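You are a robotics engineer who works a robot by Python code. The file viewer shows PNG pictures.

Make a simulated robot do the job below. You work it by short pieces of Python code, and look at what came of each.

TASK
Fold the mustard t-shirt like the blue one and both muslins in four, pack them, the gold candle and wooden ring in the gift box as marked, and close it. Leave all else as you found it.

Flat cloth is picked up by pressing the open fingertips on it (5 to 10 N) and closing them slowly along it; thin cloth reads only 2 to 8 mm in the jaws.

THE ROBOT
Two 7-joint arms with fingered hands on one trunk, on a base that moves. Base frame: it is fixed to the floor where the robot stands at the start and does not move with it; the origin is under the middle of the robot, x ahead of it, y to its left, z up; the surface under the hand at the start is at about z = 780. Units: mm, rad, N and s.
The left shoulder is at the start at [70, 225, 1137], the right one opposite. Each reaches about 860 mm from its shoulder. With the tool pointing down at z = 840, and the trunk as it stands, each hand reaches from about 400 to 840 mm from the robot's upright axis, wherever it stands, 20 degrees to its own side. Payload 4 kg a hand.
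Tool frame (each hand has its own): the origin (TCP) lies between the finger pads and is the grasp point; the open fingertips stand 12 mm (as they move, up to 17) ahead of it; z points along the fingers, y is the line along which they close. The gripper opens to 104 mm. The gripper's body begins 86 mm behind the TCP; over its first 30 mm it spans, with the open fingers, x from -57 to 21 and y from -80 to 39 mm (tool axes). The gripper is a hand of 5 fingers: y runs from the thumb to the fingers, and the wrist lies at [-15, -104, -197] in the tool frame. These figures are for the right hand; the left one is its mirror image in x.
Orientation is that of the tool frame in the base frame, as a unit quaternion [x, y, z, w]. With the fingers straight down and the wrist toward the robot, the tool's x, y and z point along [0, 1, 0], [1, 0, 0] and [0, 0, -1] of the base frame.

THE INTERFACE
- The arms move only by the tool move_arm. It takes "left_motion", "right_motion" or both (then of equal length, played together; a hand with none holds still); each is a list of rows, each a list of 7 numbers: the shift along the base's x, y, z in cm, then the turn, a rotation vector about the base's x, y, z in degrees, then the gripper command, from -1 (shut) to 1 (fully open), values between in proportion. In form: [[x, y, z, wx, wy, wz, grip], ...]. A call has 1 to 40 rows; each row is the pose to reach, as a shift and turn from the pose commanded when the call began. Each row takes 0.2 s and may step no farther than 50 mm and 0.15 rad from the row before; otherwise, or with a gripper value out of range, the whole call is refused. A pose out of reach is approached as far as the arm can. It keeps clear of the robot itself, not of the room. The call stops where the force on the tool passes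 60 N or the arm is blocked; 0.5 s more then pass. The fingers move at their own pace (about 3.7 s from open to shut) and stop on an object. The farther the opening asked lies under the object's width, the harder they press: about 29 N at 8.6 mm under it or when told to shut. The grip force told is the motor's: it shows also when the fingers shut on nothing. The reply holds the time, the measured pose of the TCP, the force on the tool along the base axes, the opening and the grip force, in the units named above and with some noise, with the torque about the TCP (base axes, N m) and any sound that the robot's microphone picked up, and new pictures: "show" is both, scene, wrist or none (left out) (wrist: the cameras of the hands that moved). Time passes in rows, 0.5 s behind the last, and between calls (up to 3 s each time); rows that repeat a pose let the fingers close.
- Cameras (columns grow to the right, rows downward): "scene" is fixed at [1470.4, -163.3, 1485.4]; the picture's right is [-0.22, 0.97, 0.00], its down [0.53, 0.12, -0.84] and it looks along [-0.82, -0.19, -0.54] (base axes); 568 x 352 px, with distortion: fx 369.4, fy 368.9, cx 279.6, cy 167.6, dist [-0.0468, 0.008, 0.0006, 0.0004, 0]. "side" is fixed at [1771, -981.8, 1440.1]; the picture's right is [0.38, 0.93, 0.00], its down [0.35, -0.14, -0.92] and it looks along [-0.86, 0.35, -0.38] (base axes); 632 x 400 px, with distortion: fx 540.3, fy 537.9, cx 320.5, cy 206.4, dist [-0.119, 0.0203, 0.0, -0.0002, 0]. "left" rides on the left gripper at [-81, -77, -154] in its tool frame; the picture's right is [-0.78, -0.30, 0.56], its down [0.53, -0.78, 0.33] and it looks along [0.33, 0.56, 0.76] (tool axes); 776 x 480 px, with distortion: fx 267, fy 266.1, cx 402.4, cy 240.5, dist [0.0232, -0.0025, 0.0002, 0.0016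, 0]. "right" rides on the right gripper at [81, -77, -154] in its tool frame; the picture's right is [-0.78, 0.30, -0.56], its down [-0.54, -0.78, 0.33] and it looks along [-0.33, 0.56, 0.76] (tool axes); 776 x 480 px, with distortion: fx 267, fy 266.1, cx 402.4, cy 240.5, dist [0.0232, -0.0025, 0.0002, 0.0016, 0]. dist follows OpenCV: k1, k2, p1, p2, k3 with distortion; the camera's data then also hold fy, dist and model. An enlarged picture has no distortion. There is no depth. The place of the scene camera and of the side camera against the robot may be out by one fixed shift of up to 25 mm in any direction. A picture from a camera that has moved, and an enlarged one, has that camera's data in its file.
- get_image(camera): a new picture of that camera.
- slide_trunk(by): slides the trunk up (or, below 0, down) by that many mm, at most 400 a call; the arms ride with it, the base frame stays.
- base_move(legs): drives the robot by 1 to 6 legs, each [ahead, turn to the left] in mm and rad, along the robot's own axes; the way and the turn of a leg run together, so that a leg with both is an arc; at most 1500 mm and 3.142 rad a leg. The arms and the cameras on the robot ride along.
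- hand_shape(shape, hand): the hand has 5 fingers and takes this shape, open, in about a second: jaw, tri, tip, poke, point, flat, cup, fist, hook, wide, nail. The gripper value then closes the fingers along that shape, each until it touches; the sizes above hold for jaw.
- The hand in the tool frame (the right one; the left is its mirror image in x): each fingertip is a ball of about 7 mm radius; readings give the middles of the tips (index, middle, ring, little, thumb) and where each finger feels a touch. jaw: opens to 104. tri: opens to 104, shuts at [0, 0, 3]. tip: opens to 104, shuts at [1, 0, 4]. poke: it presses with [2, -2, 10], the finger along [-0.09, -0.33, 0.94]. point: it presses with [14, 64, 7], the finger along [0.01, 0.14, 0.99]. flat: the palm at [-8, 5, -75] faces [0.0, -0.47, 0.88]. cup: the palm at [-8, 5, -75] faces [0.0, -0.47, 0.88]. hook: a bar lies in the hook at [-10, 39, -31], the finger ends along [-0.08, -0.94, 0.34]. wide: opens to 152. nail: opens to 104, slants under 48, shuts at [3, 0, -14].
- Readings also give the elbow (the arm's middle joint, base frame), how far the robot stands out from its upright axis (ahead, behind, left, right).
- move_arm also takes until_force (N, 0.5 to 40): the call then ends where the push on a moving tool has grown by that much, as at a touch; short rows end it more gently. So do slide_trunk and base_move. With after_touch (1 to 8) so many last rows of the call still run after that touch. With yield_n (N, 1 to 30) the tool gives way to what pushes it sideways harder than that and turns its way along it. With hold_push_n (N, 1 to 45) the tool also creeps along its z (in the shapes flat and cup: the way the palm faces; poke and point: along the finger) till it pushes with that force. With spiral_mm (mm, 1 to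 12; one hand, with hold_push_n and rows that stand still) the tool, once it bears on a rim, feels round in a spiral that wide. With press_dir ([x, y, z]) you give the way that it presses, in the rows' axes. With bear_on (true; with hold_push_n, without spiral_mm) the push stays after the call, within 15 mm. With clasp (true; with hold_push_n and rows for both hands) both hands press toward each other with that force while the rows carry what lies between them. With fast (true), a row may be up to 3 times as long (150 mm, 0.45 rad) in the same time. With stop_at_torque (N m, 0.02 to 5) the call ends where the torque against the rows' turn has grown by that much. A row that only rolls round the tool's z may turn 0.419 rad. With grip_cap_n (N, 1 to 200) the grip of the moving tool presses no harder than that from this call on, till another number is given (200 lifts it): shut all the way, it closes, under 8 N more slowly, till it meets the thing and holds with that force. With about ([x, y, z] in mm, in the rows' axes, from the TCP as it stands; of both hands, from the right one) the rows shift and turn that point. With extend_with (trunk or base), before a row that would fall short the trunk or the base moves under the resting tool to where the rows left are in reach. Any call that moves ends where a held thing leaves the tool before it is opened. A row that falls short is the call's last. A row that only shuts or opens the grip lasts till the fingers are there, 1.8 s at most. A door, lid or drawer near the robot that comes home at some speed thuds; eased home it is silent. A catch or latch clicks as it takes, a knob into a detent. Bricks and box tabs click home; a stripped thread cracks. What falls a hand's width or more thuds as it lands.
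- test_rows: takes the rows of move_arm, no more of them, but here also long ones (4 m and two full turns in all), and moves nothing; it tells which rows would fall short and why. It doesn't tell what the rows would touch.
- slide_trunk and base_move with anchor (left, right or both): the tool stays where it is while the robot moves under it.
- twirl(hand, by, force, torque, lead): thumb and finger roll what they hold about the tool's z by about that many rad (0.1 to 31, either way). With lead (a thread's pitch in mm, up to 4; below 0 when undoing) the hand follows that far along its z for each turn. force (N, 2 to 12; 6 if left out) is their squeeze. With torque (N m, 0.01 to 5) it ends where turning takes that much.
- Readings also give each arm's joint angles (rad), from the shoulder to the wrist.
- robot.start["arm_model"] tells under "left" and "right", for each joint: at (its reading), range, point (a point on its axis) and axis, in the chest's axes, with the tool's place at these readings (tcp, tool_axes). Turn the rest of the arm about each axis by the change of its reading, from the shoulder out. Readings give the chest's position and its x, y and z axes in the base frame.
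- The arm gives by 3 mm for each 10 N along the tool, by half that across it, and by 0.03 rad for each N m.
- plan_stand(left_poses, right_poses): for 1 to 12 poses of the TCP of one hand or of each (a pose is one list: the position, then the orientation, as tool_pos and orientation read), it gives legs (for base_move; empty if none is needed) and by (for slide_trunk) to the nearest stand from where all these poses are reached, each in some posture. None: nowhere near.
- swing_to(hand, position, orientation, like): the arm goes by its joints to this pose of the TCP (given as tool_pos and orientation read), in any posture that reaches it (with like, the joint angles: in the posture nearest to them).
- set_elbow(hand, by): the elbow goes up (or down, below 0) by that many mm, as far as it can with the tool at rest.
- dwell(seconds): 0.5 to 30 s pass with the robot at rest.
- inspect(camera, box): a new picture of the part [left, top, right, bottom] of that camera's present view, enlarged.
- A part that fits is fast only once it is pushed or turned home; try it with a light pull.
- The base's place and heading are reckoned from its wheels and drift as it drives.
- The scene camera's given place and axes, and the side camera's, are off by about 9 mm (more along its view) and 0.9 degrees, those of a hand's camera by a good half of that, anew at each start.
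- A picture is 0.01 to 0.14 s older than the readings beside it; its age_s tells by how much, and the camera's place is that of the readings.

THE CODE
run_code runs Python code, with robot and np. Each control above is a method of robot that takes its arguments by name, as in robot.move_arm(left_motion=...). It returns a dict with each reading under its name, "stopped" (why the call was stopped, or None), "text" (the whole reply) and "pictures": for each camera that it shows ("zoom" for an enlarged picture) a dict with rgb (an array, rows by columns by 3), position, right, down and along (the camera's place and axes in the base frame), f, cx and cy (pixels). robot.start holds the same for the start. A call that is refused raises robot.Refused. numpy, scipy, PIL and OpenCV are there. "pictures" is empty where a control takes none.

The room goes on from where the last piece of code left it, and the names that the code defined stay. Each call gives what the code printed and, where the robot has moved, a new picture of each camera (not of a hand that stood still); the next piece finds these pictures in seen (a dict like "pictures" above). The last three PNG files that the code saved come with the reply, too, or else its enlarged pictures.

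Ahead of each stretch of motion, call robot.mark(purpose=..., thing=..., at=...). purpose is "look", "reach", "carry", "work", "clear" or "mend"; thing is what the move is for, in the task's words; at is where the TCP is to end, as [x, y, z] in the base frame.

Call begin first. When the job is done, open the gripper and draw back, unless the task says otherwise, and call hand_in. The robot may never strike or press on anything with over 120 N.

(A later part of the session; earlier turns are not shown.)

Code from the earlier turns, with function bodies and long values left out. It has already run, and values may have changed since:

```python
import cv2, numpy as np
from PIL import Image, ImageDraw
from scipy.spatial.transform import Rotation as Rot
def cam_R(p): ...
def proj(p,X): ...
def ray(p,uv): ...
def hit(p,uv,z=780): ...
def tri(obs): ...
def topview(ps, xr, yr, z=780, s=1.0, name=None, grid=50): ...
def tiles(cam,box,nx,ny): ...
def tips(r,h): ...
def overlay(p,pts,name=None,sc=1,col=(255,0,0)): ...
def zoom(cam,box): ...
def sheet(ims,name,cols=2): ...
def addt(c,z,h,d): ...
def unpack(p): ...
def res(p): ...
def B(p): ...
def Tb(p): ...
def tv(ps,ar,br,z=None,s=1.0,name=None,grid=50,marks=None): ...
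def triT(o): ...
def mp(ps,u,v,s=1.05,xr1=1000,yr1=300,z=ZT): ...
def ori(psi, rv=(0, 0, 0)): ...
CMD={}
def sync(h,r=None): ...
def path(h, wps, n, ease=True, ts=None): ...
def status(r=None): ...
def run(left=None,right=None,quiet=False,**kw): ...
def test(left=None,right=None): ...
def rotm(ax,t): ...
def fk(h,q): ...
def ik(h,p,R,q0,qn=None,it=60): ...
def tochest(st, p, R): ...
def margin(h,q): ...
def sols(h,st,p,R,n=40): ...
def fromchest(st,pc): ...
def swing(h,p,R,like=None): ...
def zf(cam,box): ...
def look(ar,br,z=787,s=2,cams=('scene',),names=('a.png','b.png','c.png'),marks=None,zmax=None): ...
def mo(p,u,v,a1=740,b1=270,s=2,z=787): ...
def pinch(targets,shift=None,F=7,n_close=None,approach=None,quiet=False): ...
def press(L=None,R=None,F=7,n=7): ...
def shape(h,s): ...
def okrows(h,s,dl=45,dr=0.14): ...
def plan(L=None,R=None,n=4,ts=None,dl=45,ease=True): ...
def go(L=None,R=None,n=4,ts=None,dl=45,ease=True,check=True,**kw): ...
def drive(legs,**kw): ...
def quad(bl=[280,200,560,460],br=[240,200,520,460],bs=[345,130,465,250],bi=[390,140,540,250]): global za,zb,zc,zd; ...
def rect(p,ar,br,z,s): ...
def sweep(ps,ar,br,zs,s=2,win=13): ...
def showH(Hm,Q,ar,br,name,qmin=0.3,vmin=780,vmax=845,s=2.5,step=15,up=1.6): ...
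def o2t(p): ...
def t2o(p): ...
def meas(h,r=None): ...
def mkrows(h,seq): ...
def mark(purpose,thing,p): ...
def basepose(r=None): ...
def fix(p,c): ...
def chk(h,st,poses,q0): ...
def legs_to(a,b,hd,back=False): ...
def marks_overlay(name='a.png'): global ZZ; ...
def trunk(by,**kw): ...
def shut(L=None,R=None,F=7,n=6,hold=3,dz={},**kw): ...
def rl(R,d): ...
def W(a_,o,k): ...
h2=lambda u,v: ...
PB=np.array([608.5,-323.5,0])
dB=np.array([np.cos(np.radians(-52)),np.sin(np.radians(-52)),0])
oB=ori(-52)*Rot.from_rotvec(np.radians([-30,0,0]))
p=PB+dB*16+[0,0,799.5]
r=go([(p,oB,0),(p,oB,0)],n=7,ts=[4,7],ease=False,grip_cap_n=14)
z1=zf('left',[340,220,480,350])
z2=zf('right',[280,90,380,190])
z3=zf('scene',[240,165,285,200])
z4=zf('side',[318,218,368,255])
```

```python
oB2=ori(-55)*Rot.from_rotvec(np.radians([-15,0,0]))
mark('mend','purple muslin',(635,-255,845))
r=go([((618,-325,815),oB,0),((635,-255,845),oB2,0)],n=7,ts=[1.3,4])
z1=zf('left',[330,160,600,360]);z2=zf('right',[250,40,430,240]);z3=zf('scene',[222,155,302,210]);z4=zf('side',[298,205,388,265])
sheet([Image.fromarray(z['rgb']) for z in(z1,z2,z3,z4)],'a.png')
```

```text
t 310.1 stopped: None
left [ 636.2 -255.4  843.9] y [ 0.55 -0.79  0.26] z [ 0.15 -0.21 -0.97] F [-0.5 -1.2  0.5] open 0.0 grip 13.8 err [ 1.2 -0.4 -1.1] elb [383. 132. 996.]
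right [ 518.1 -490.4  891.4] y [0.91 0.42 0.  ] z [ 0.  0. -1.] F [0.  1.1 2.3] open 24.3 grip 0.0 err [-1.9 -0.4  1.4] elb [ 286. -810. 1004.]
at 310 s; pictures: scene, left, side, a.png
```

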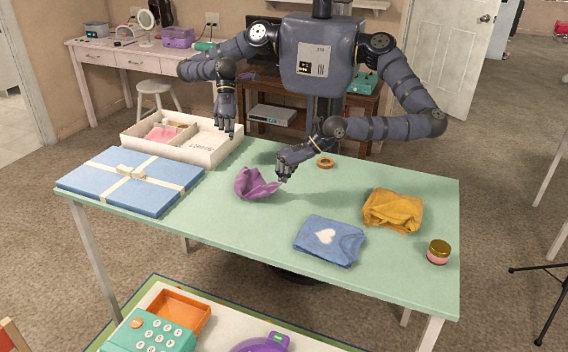

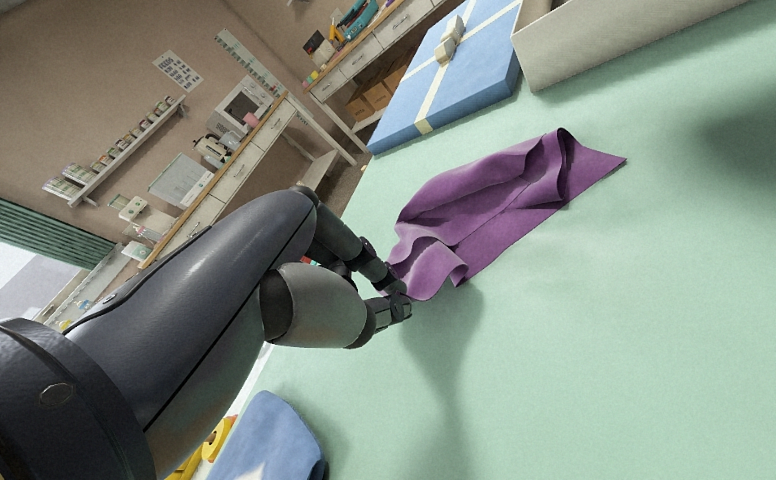

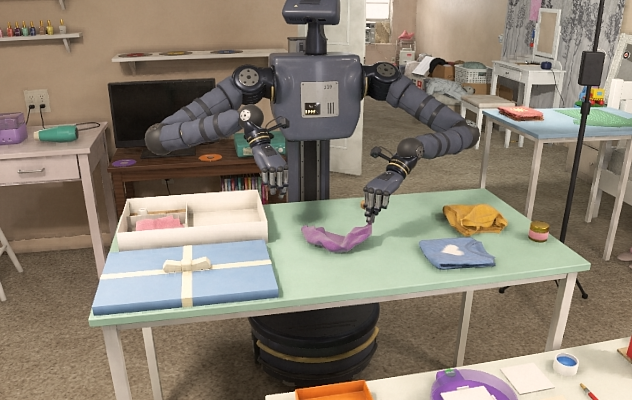

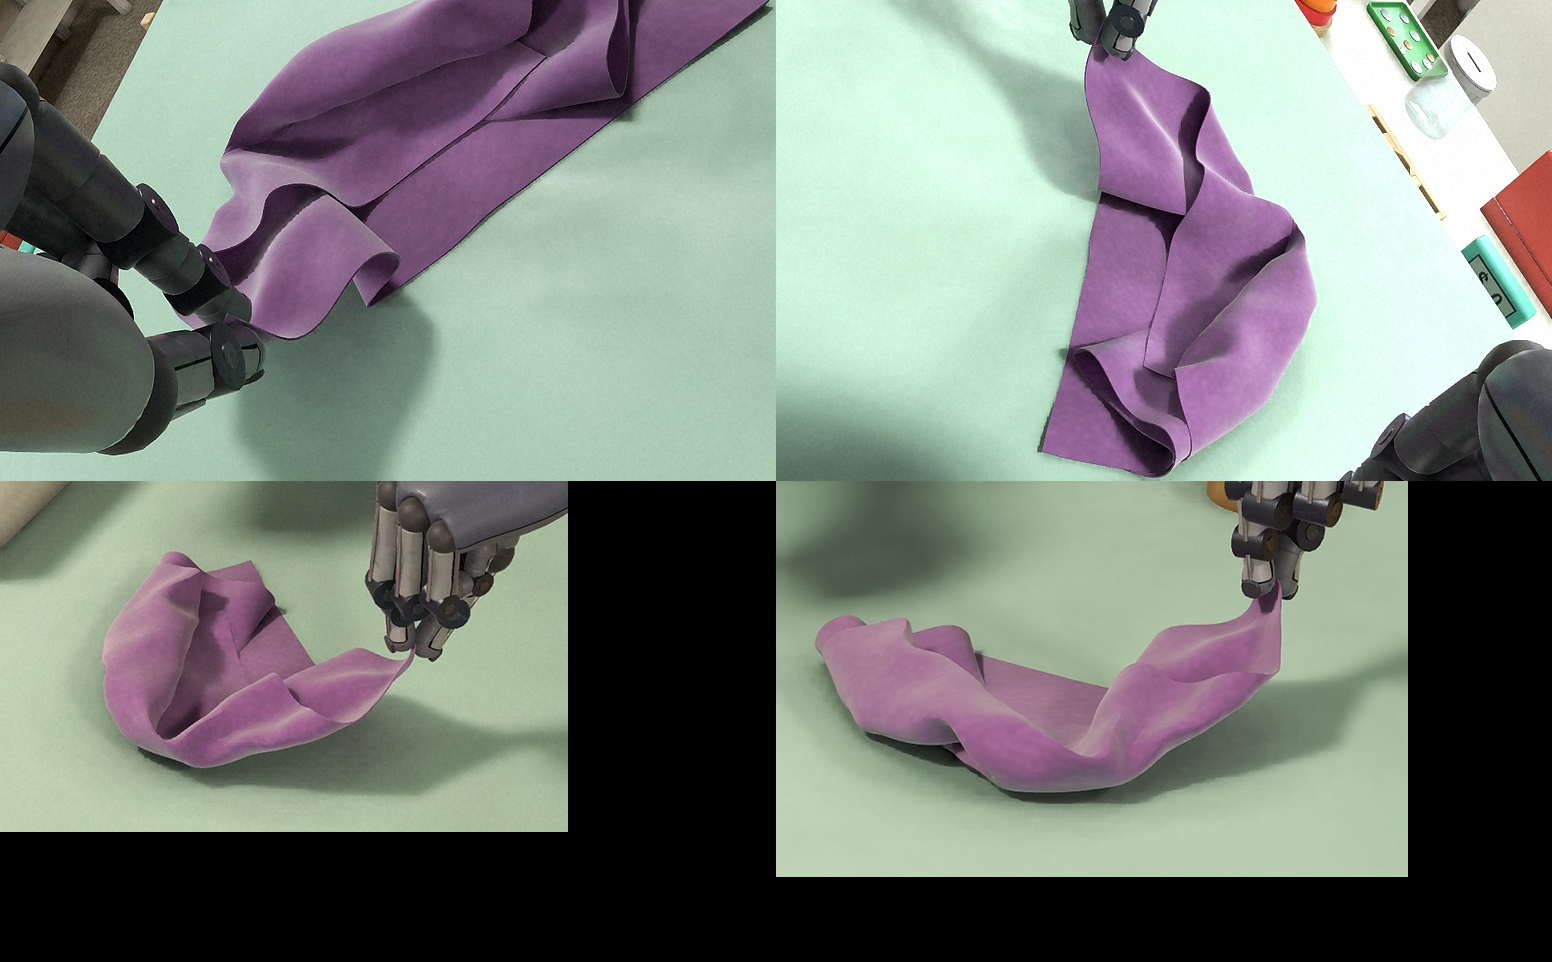

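```python
z1=zf('left',[500,110,650,230]);z2=zf('right',[250,160,370,260])
tv([z2],(490,620),(-470,-320),z=783,s=5,name='a.png',grid=20)
tv([z1],(490,620),(-470,-320),z=783,s=5,name='b.png',grid=20)
sheet([Image.fromarray(z['rgb']) for z in(z1,z2)],'c.png')
```

```text
at 314 s; pictures: a.png, b.png, c.png
```

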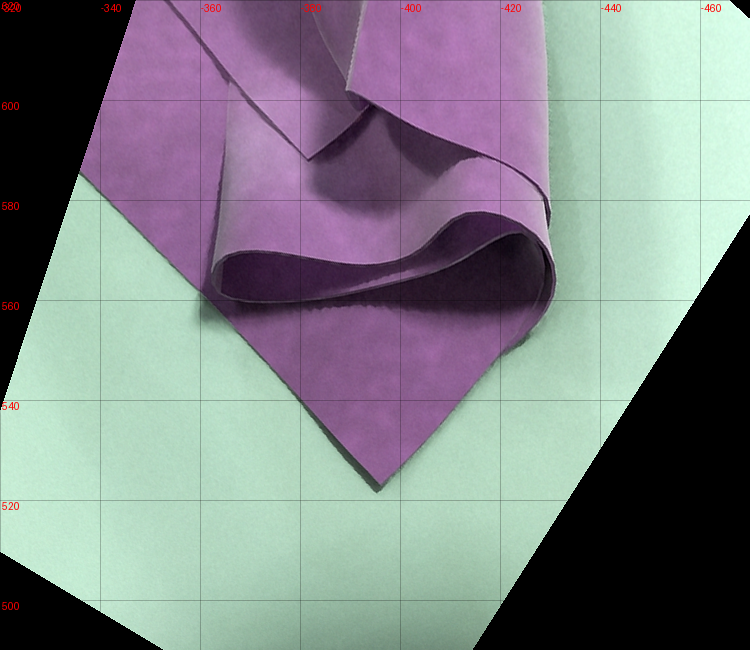

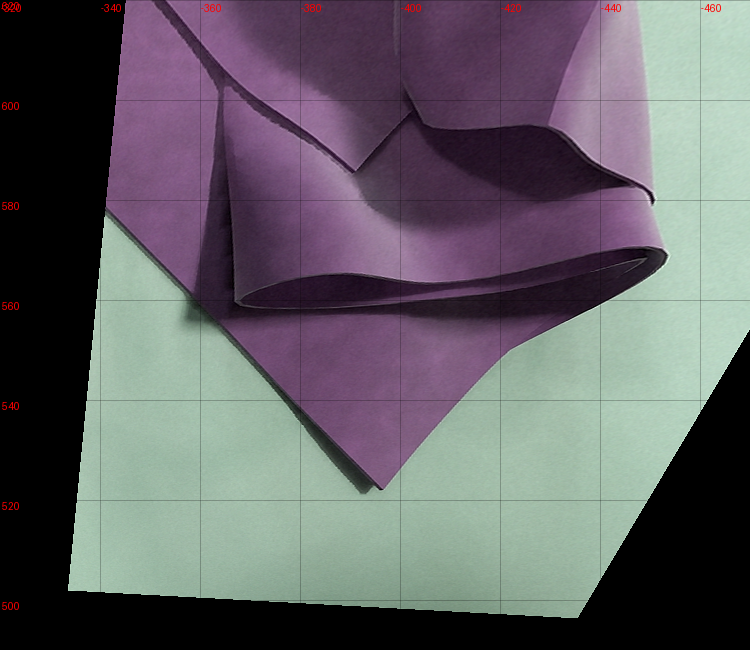

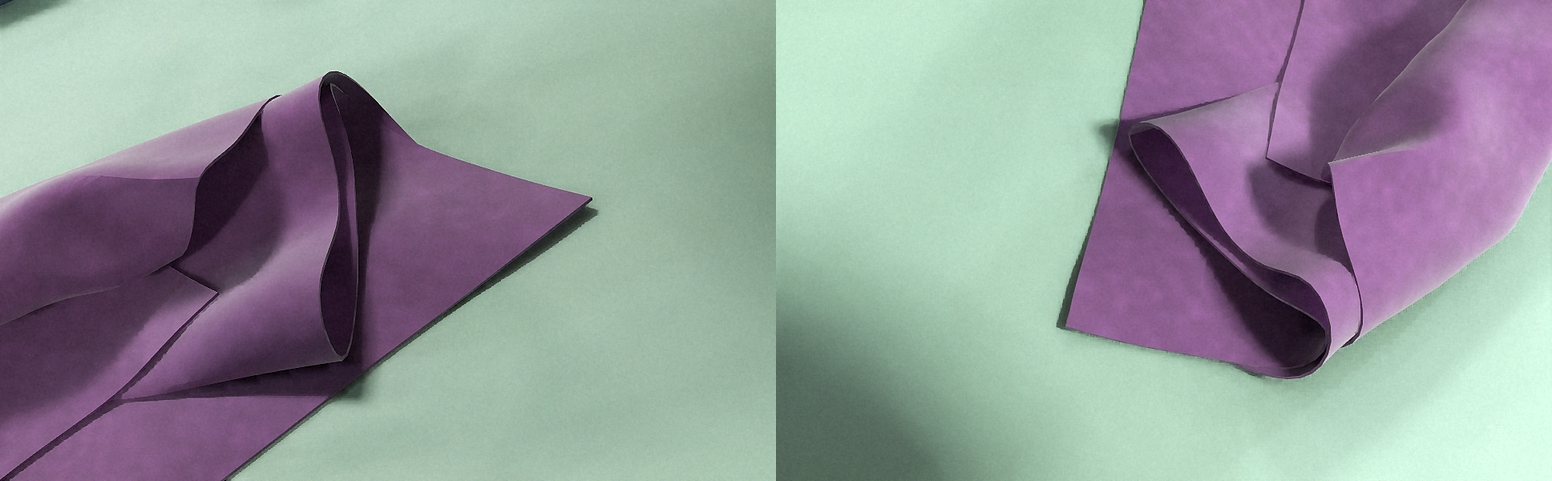

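```python
mark('mend','purple muslin',(537,-396,795))
oA=ori(2)
r=go(R=[((520,-440,865),ori(12),23),((531,-398,822),oA,23),((539,-395.5,800),oA,23)],n=8,quiet=True)
r=press(None,True,F=8,n=6);status()
z1=zf('left',[500,90,670,230]);z2=zf('right',[330,210,470,360]);z3=zf('scene',[222,150,282,195]);z4=zf('side',[290,200,350,250])
sheet([Image.fromarray(z['rgb']) for z in(z1,z2,z3,z4)],'a.png')
```

```text
t 317.3 stopped: None
left [ 636.4 -255.4  843.8] y [ 0.55 -0.79  0.26] z [ 0.15 -0.21 -0.97] F [-0.8 -1.2  0.5] open 0.0 grip 14.0 err [ 1.4 -0.4 -1.2] elb [383. 132. 996.]
right [ 537.3 -395.8  793.3] y [ 1.    0.04 -0.  ] z [-0.  0. -1.] F [1.6 1.2 5.6] open 23.7 grip 0.2 err [-1.7 -0.3  0. ] elb [ 336. -698.  905.]
at 318 s; pictures: scene, right, side, a.png
```

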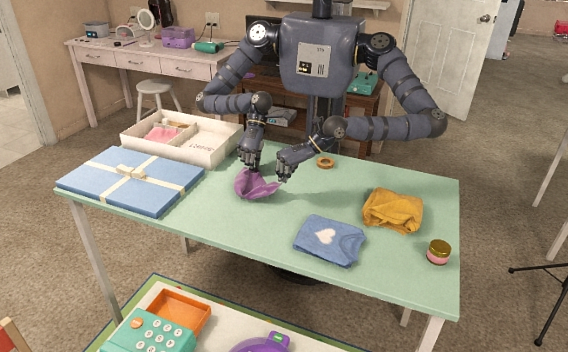

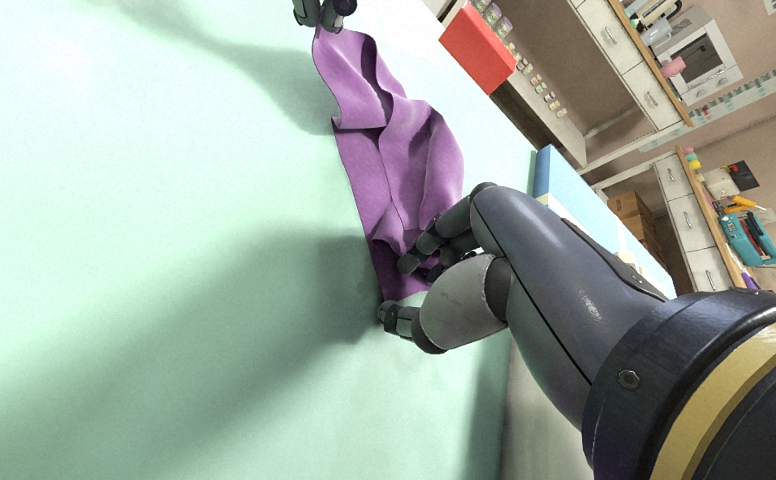

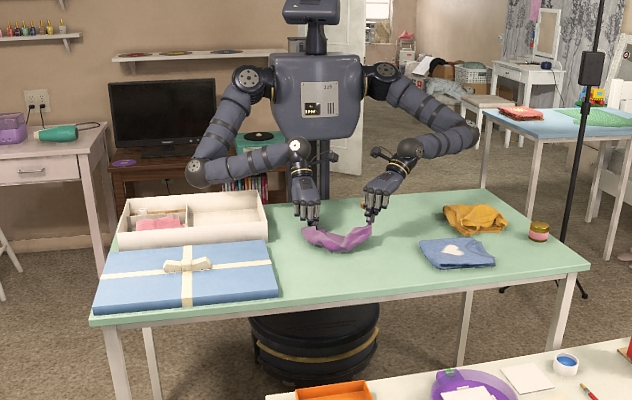

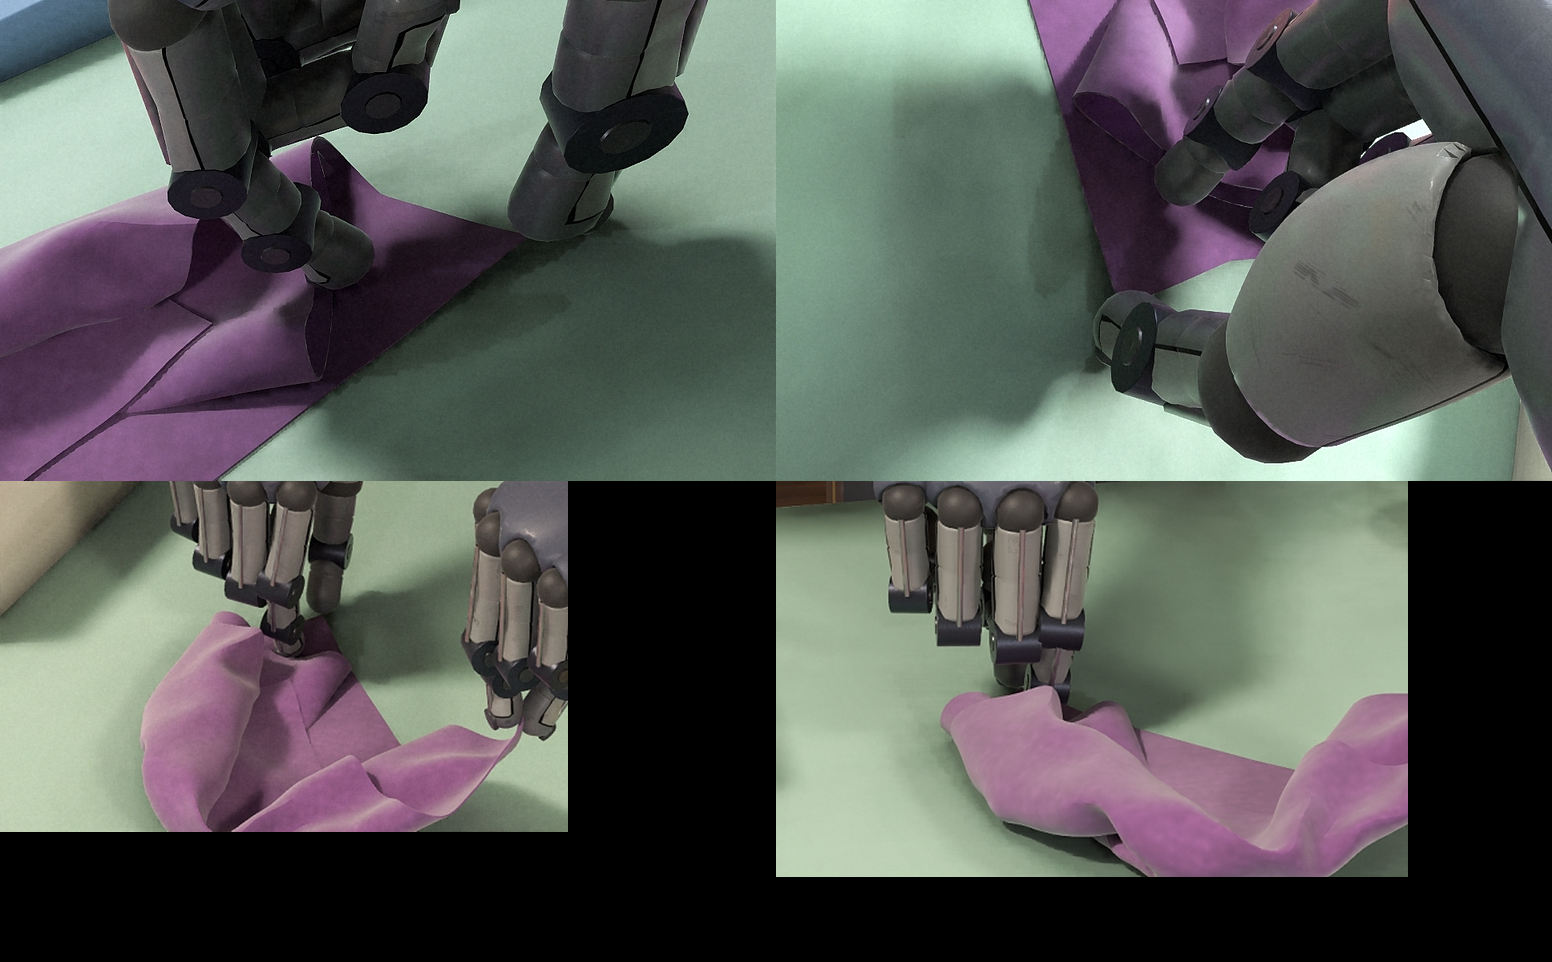

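```python
r=shut(None,(-3,0,0),F=8,n=7,grip_cap_n=14)
z1=zf('left',[500,90,670,230]);z2=zf('right',[330,210,470,360]);z3=zf('scene',[222,150,282,195]);z4=zf('side',[290,200,350,250])
sheet([Image.fromarray(z['rgb']) for z in(z1,z2,z3,z4)],'a.png')
```

```text
t 323.9 stopped: None
left [ 635.9 -255.1  844.3] y [ 0.55 -0.79  0.26] z [ 0.15 -0.21 -0.97] F [-0.4 -1.1  0.4] open 0.0 grip 14.1 err [ 0.9 -0.1 -0.7] elb [383. 132. 996.]
right [ 534.1 -394.8  791.5] y [1.   0.04 0.  ] z [ 0.  0. -1.] F [1.6 2.6 9.4] open 7.5 grip 13.8 err [-1.9  0.7  3.8] elb [ 334. -698.  904.]
at 324 s; pictures: scene, right, side, a.png
```

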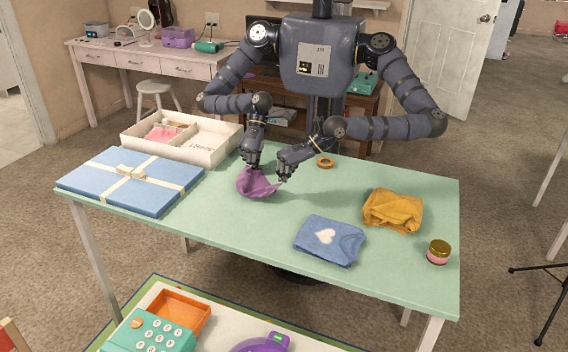

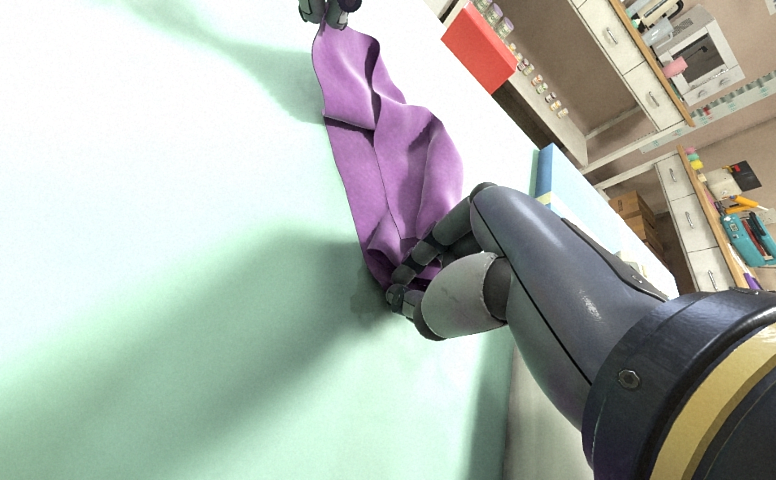

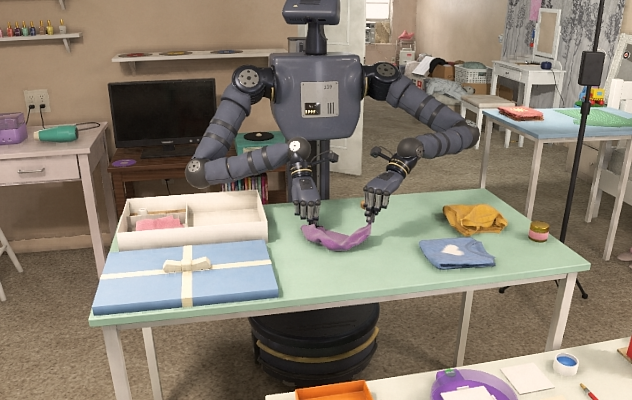

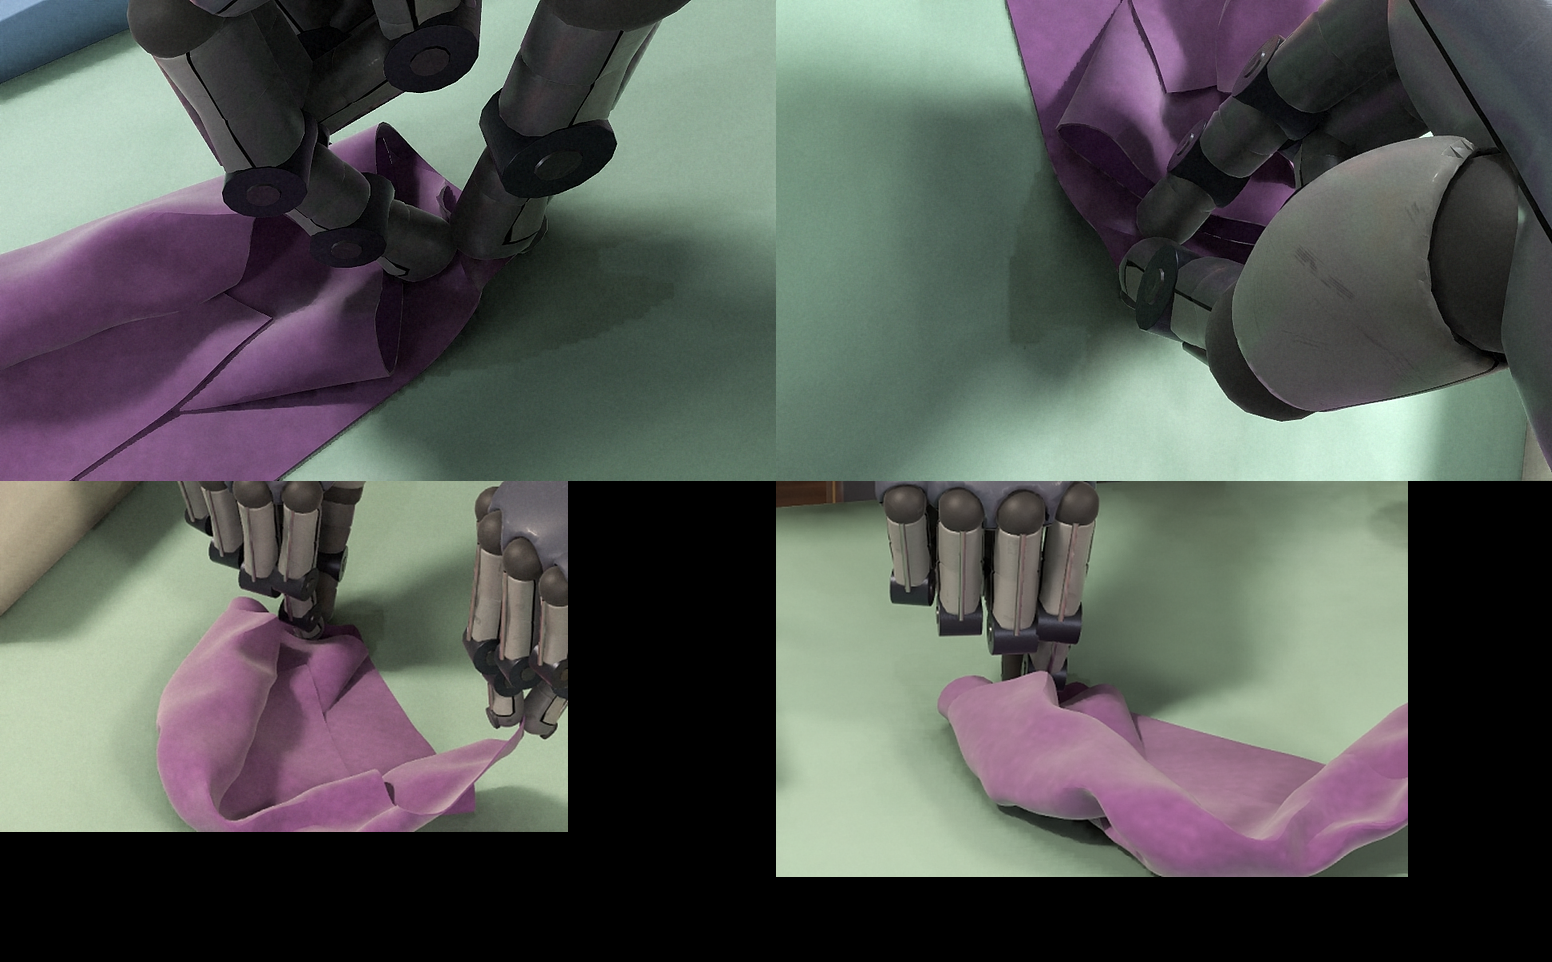

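```python
mark('mend','purple muslin',(560,-447,1060))
r=go([((630,-245,865),oB2,0),((600,-222,940),ori(-46),0),((560,-214,1062),ori(-40),0)],
     [((533,-400,830),ori(6),0),((540,-430,935),ori(25),0),((560,-446,1060),ori(40),0)],n=14,ts=[1.5,3.7,6])
z1=zf('left',[250,0,700,400]);z2=zf('right',[100,0,550,400]);z3=zf('scene',[200,60,360,200]);z4=zf('side',[260,120,420,260])
sheet([Image.fromarray(z['rgb']) for z in(z1,z2,z3,z4)],'a.png')
```

```text
t 326.0 stopped: stopped in row 6 (right hand): the held thing left the tool; the commanded pose is now the measured one
left [ 624.3 -236.7  883.5] y [ 0.61 -0.78  0.17] z [ 0.11 -0.13 -0.99] F [-0.2 -0.1 -1.1] open 0.0 grip 13.7 err [  64.3  -22.7 -178.5] elb [ 388.  141. 1019.]
right [ 532.5 -408.   860.8] y [0.98 0.21 0.01] z [ 0.01 -0.   -1.  ] F [0.4 1.5 0.3] open 0.0 grip 3.9 err [ -27.5   38.  -199.2] elb [ 352. -718.  935.]
at 326 s; pictures: scene, right, left, side, a.png
```

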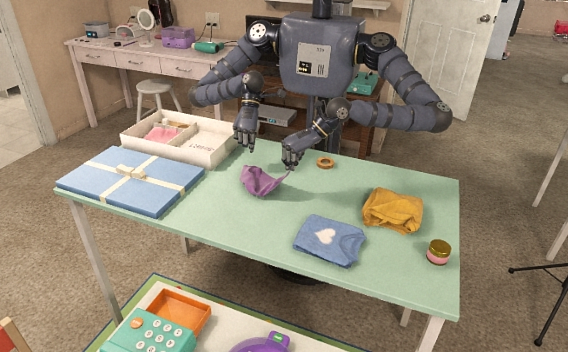

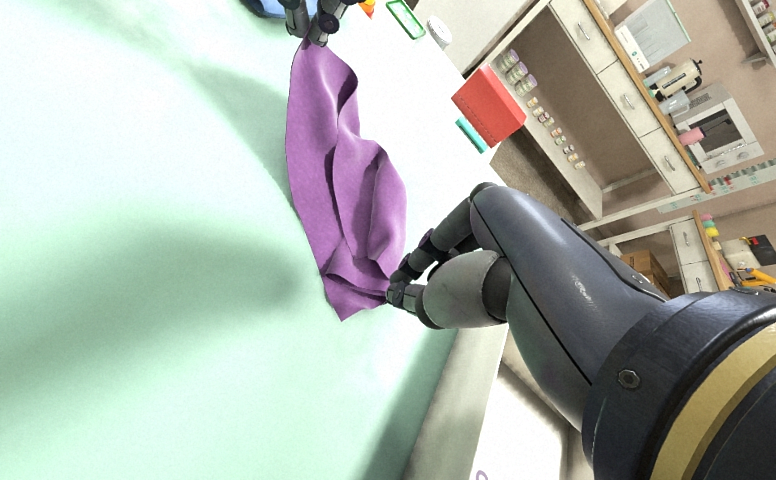

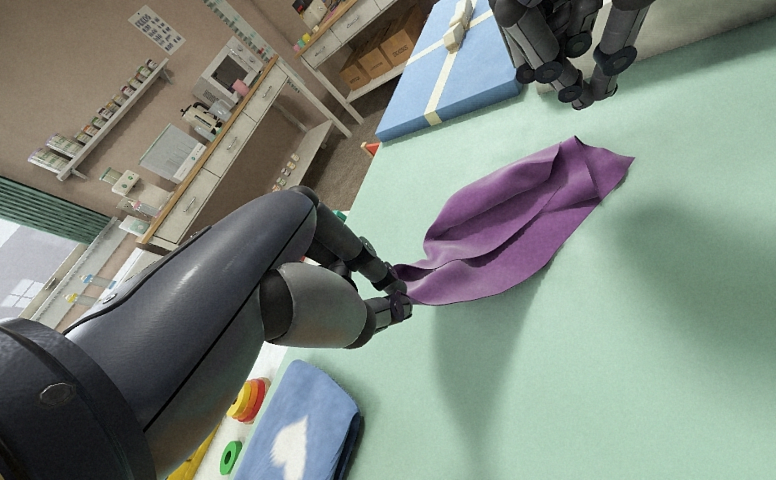

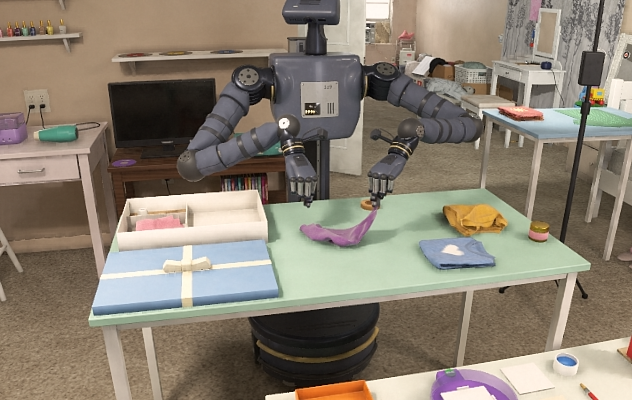

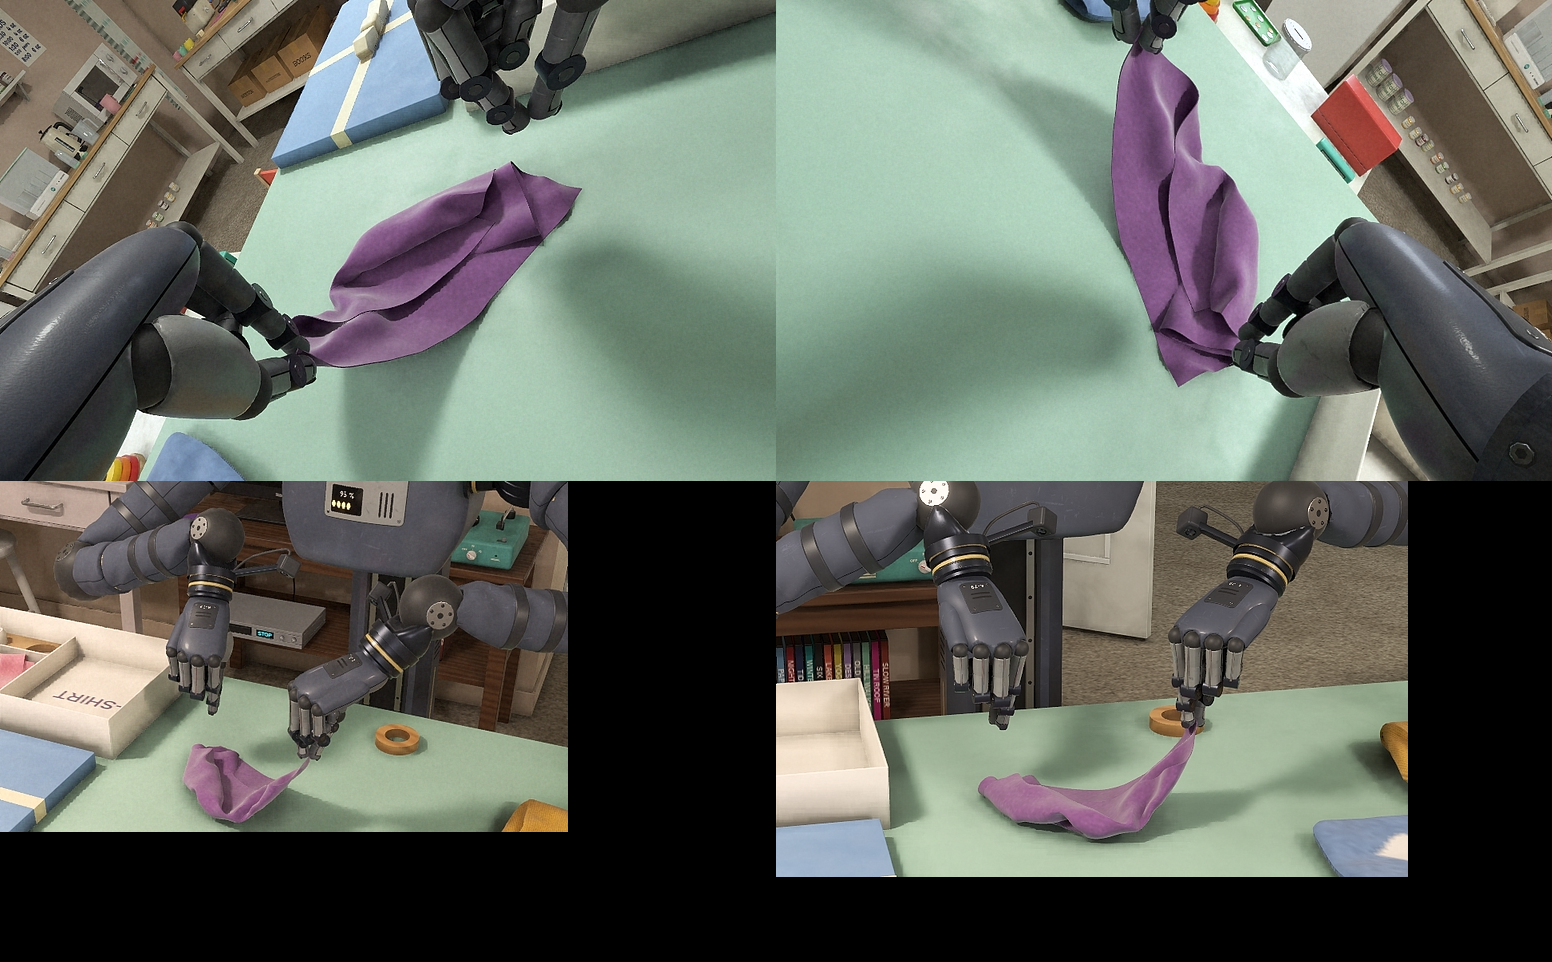

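```python
z1=zf('left',[540,110,660,220]);z2=zf('right',[300,240,410,340]);z3=zf('scene',[230,155,275,190]);z4=zf('side',[292,212,332,242])
sheet([Image.fromarray(z['rgb']) for z in(z1,z2,z3,z4)],'a.png')
tv([z2],(490,620),(-470,-320),z=784,s=5,name='b.png',grid=20)
print(CMD)
```

```text
{'left': [array([ 624.31676897, -236.69818753,  883.5       ]), Rotation.from_matrix(array([[ 0.78721008,  0.6074879 ,  0.10610723],
                            [ 0.61668055, -0.77611257, -0.13173605],
                            [ 0.0023231 ,  0.16913821, -0.98558961]])), np.float64(0.0)], 'right': [array([ 532.50032045, -408.00933656,  860.8       ]), Rotation.from_matrix(array([[-0.21394649,  0.97682289,  0.00662952],
                            [ 0.97682822,  0.21397803, -0.00447547],
                            [-0.00579031,  0.00551839, -0.99996801]])), np.float64(0.0)]}
at 330 s; pictures: a.png, b.png
```

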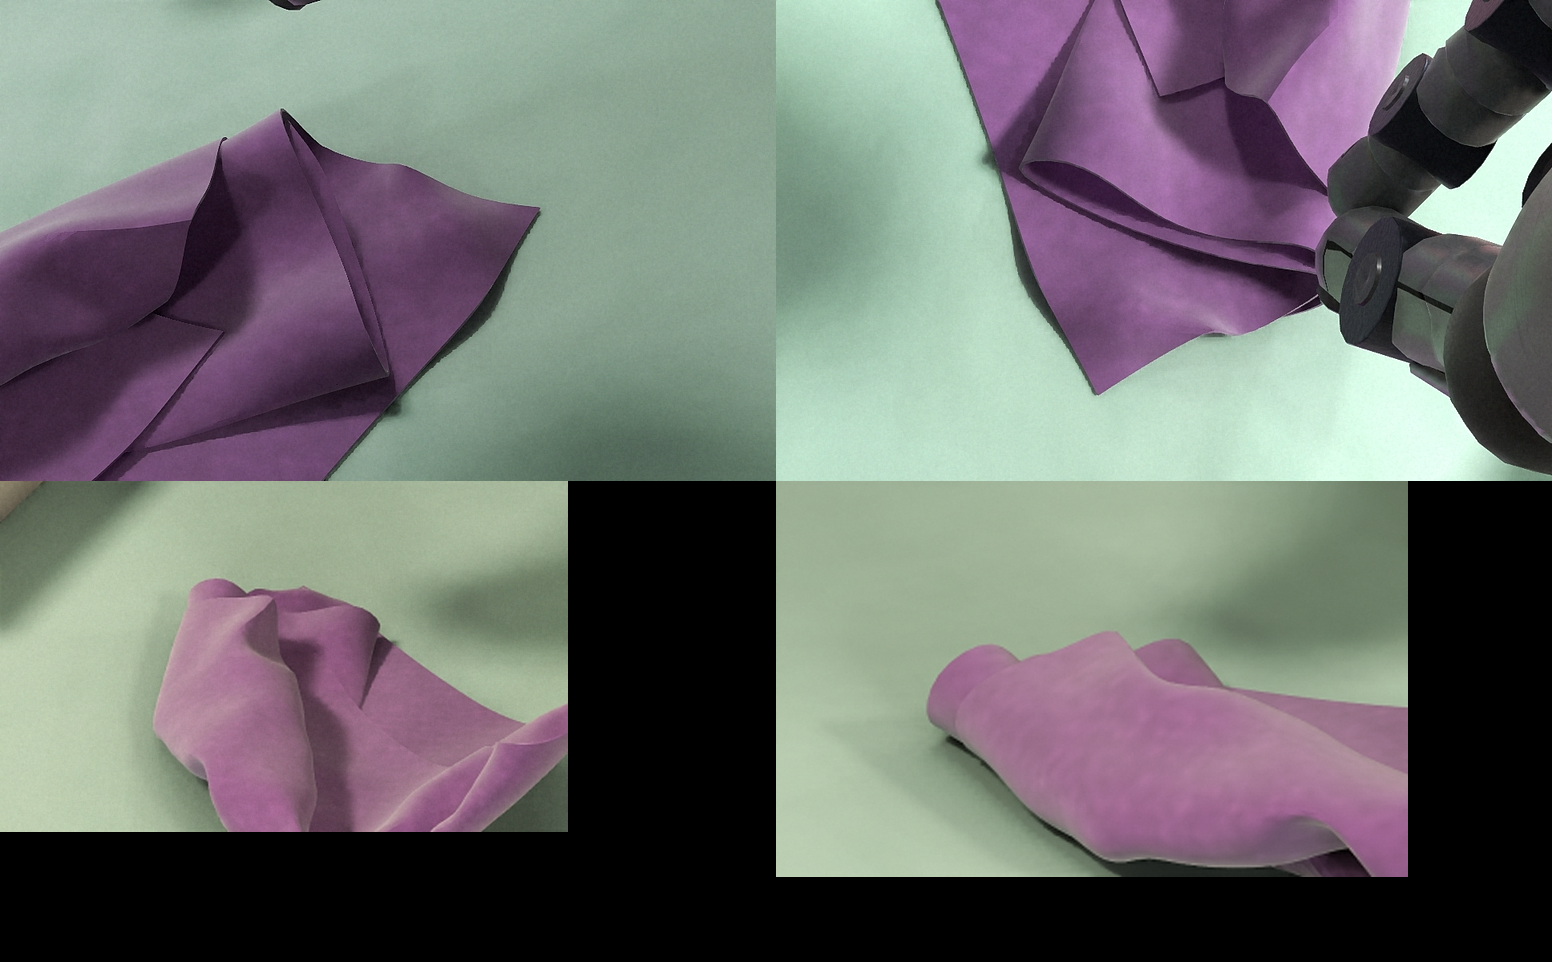

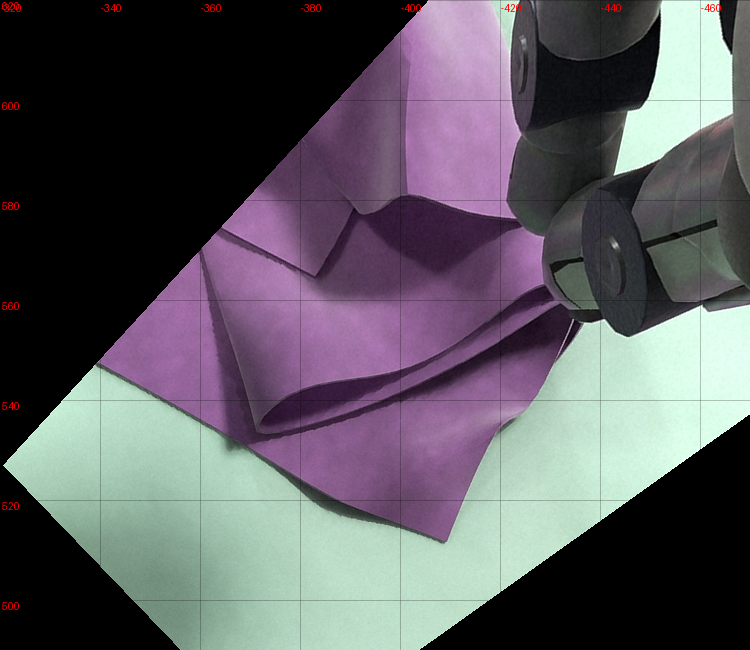

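```python
mark('mend','purple muslin',(537,-404,795))
oA=ori(117)
r=go(R=[((537,-410,858),ori(60),20),((538,-405,835),ori(110),31),((538.5,-404,801),oA,31)],n=14,ts=[2,4.3,6],quiet=True)
r=press(None,True,F=8,n=6);status()
z1=zf('left',[540,110,660,220]);z2=zf('right',[330,210,470,360]);z3=zf('scene',[230,150,280,190]);z4=zf('side',[290,200,350,250])
sheet([Image.fromarray(z['rgb']) for z in(z1,z2,z3,z4)],'a.png')
```

```text
t 335.9 stopped: None
left [ 624.4 -236.9  883.1] y [ 0.61 -0.78  0.17] z [ 0.11 -0.13 -0.99] F [-0.2  0.2 -1.2] open 0.0 grip 13.6 err [ 0.  -0.2 -0.4] elb [ 388.  141. 1019.]
right [ 538.9 -404.3  793.4] y [-0.45  0.89 -0.  ] z [-0. -0. -1.] F [0.1 1.5 4.8] open 31.2 grip 0.0 err [ 0.4 -0.3  0. ] elb [ 384. -712.  963.]
at 336 s; pictures: scene, right, side, a.png
```

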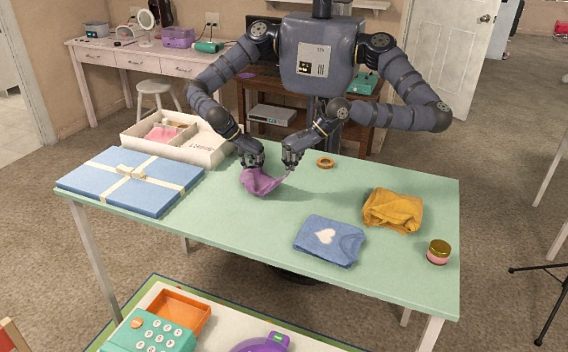

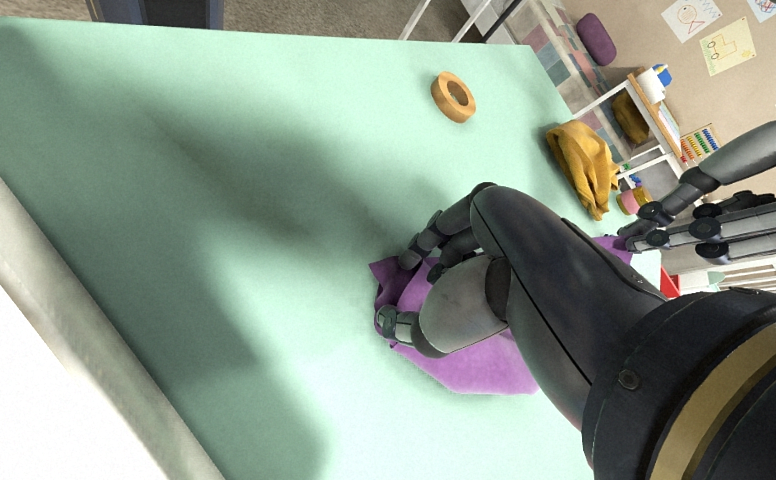

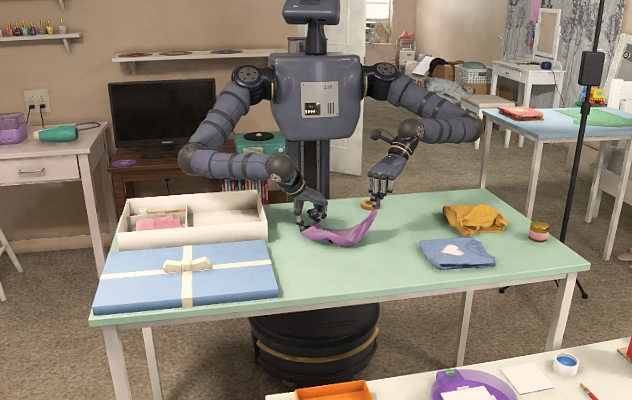

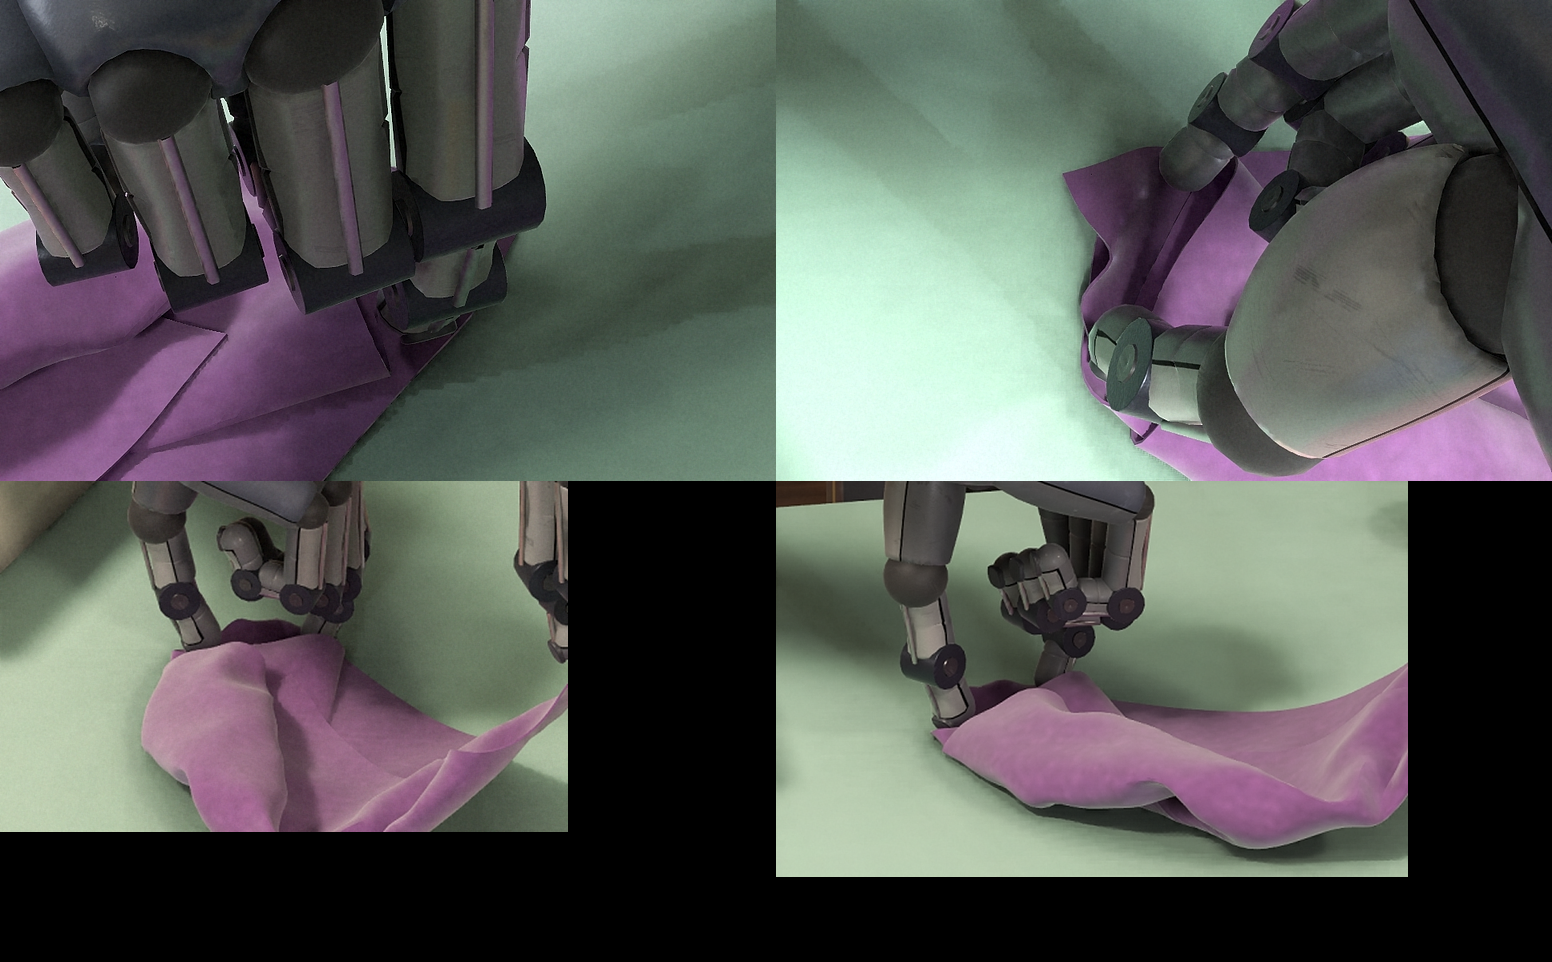

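```python
r=shut(None,(-3,-1,0),F=8,n=8,grip_cap_n=14)
z1=zf('left',[540,110,660,220]);z2=zf('right',[330,210,470,360]);z3=zf('scene',[230,150,280,190]);z4=zf('side',[290,200,350,250])
sheet([Image.fromarray(z['rgb']) for z in(z1,z2,z3,z4)],'a.png')
```

```text
t 343.4 stopped: None
left [ 623.9 -236.9  883.3] y [ 0.61 -0.78  0.17] z [ 0.11 -0.13 -0.99] F [-0.4  0.3 -1. ] open 0.0 grip 14.0 err [-0.4 -0.2 -0.2] elb [ 388.  141. 1019.]
right [ 535.9 -404.4  790.9] y [-0.45  0.89 -0.  ] z [-0. -0. -1.] F [0.8 2.5 7.7] open 8.8 grip 13.9 err [0.4 0.6 3.1] elb [ 382. -713.  962.]
at 344 s; pictures: scene, right, side, a.png
```

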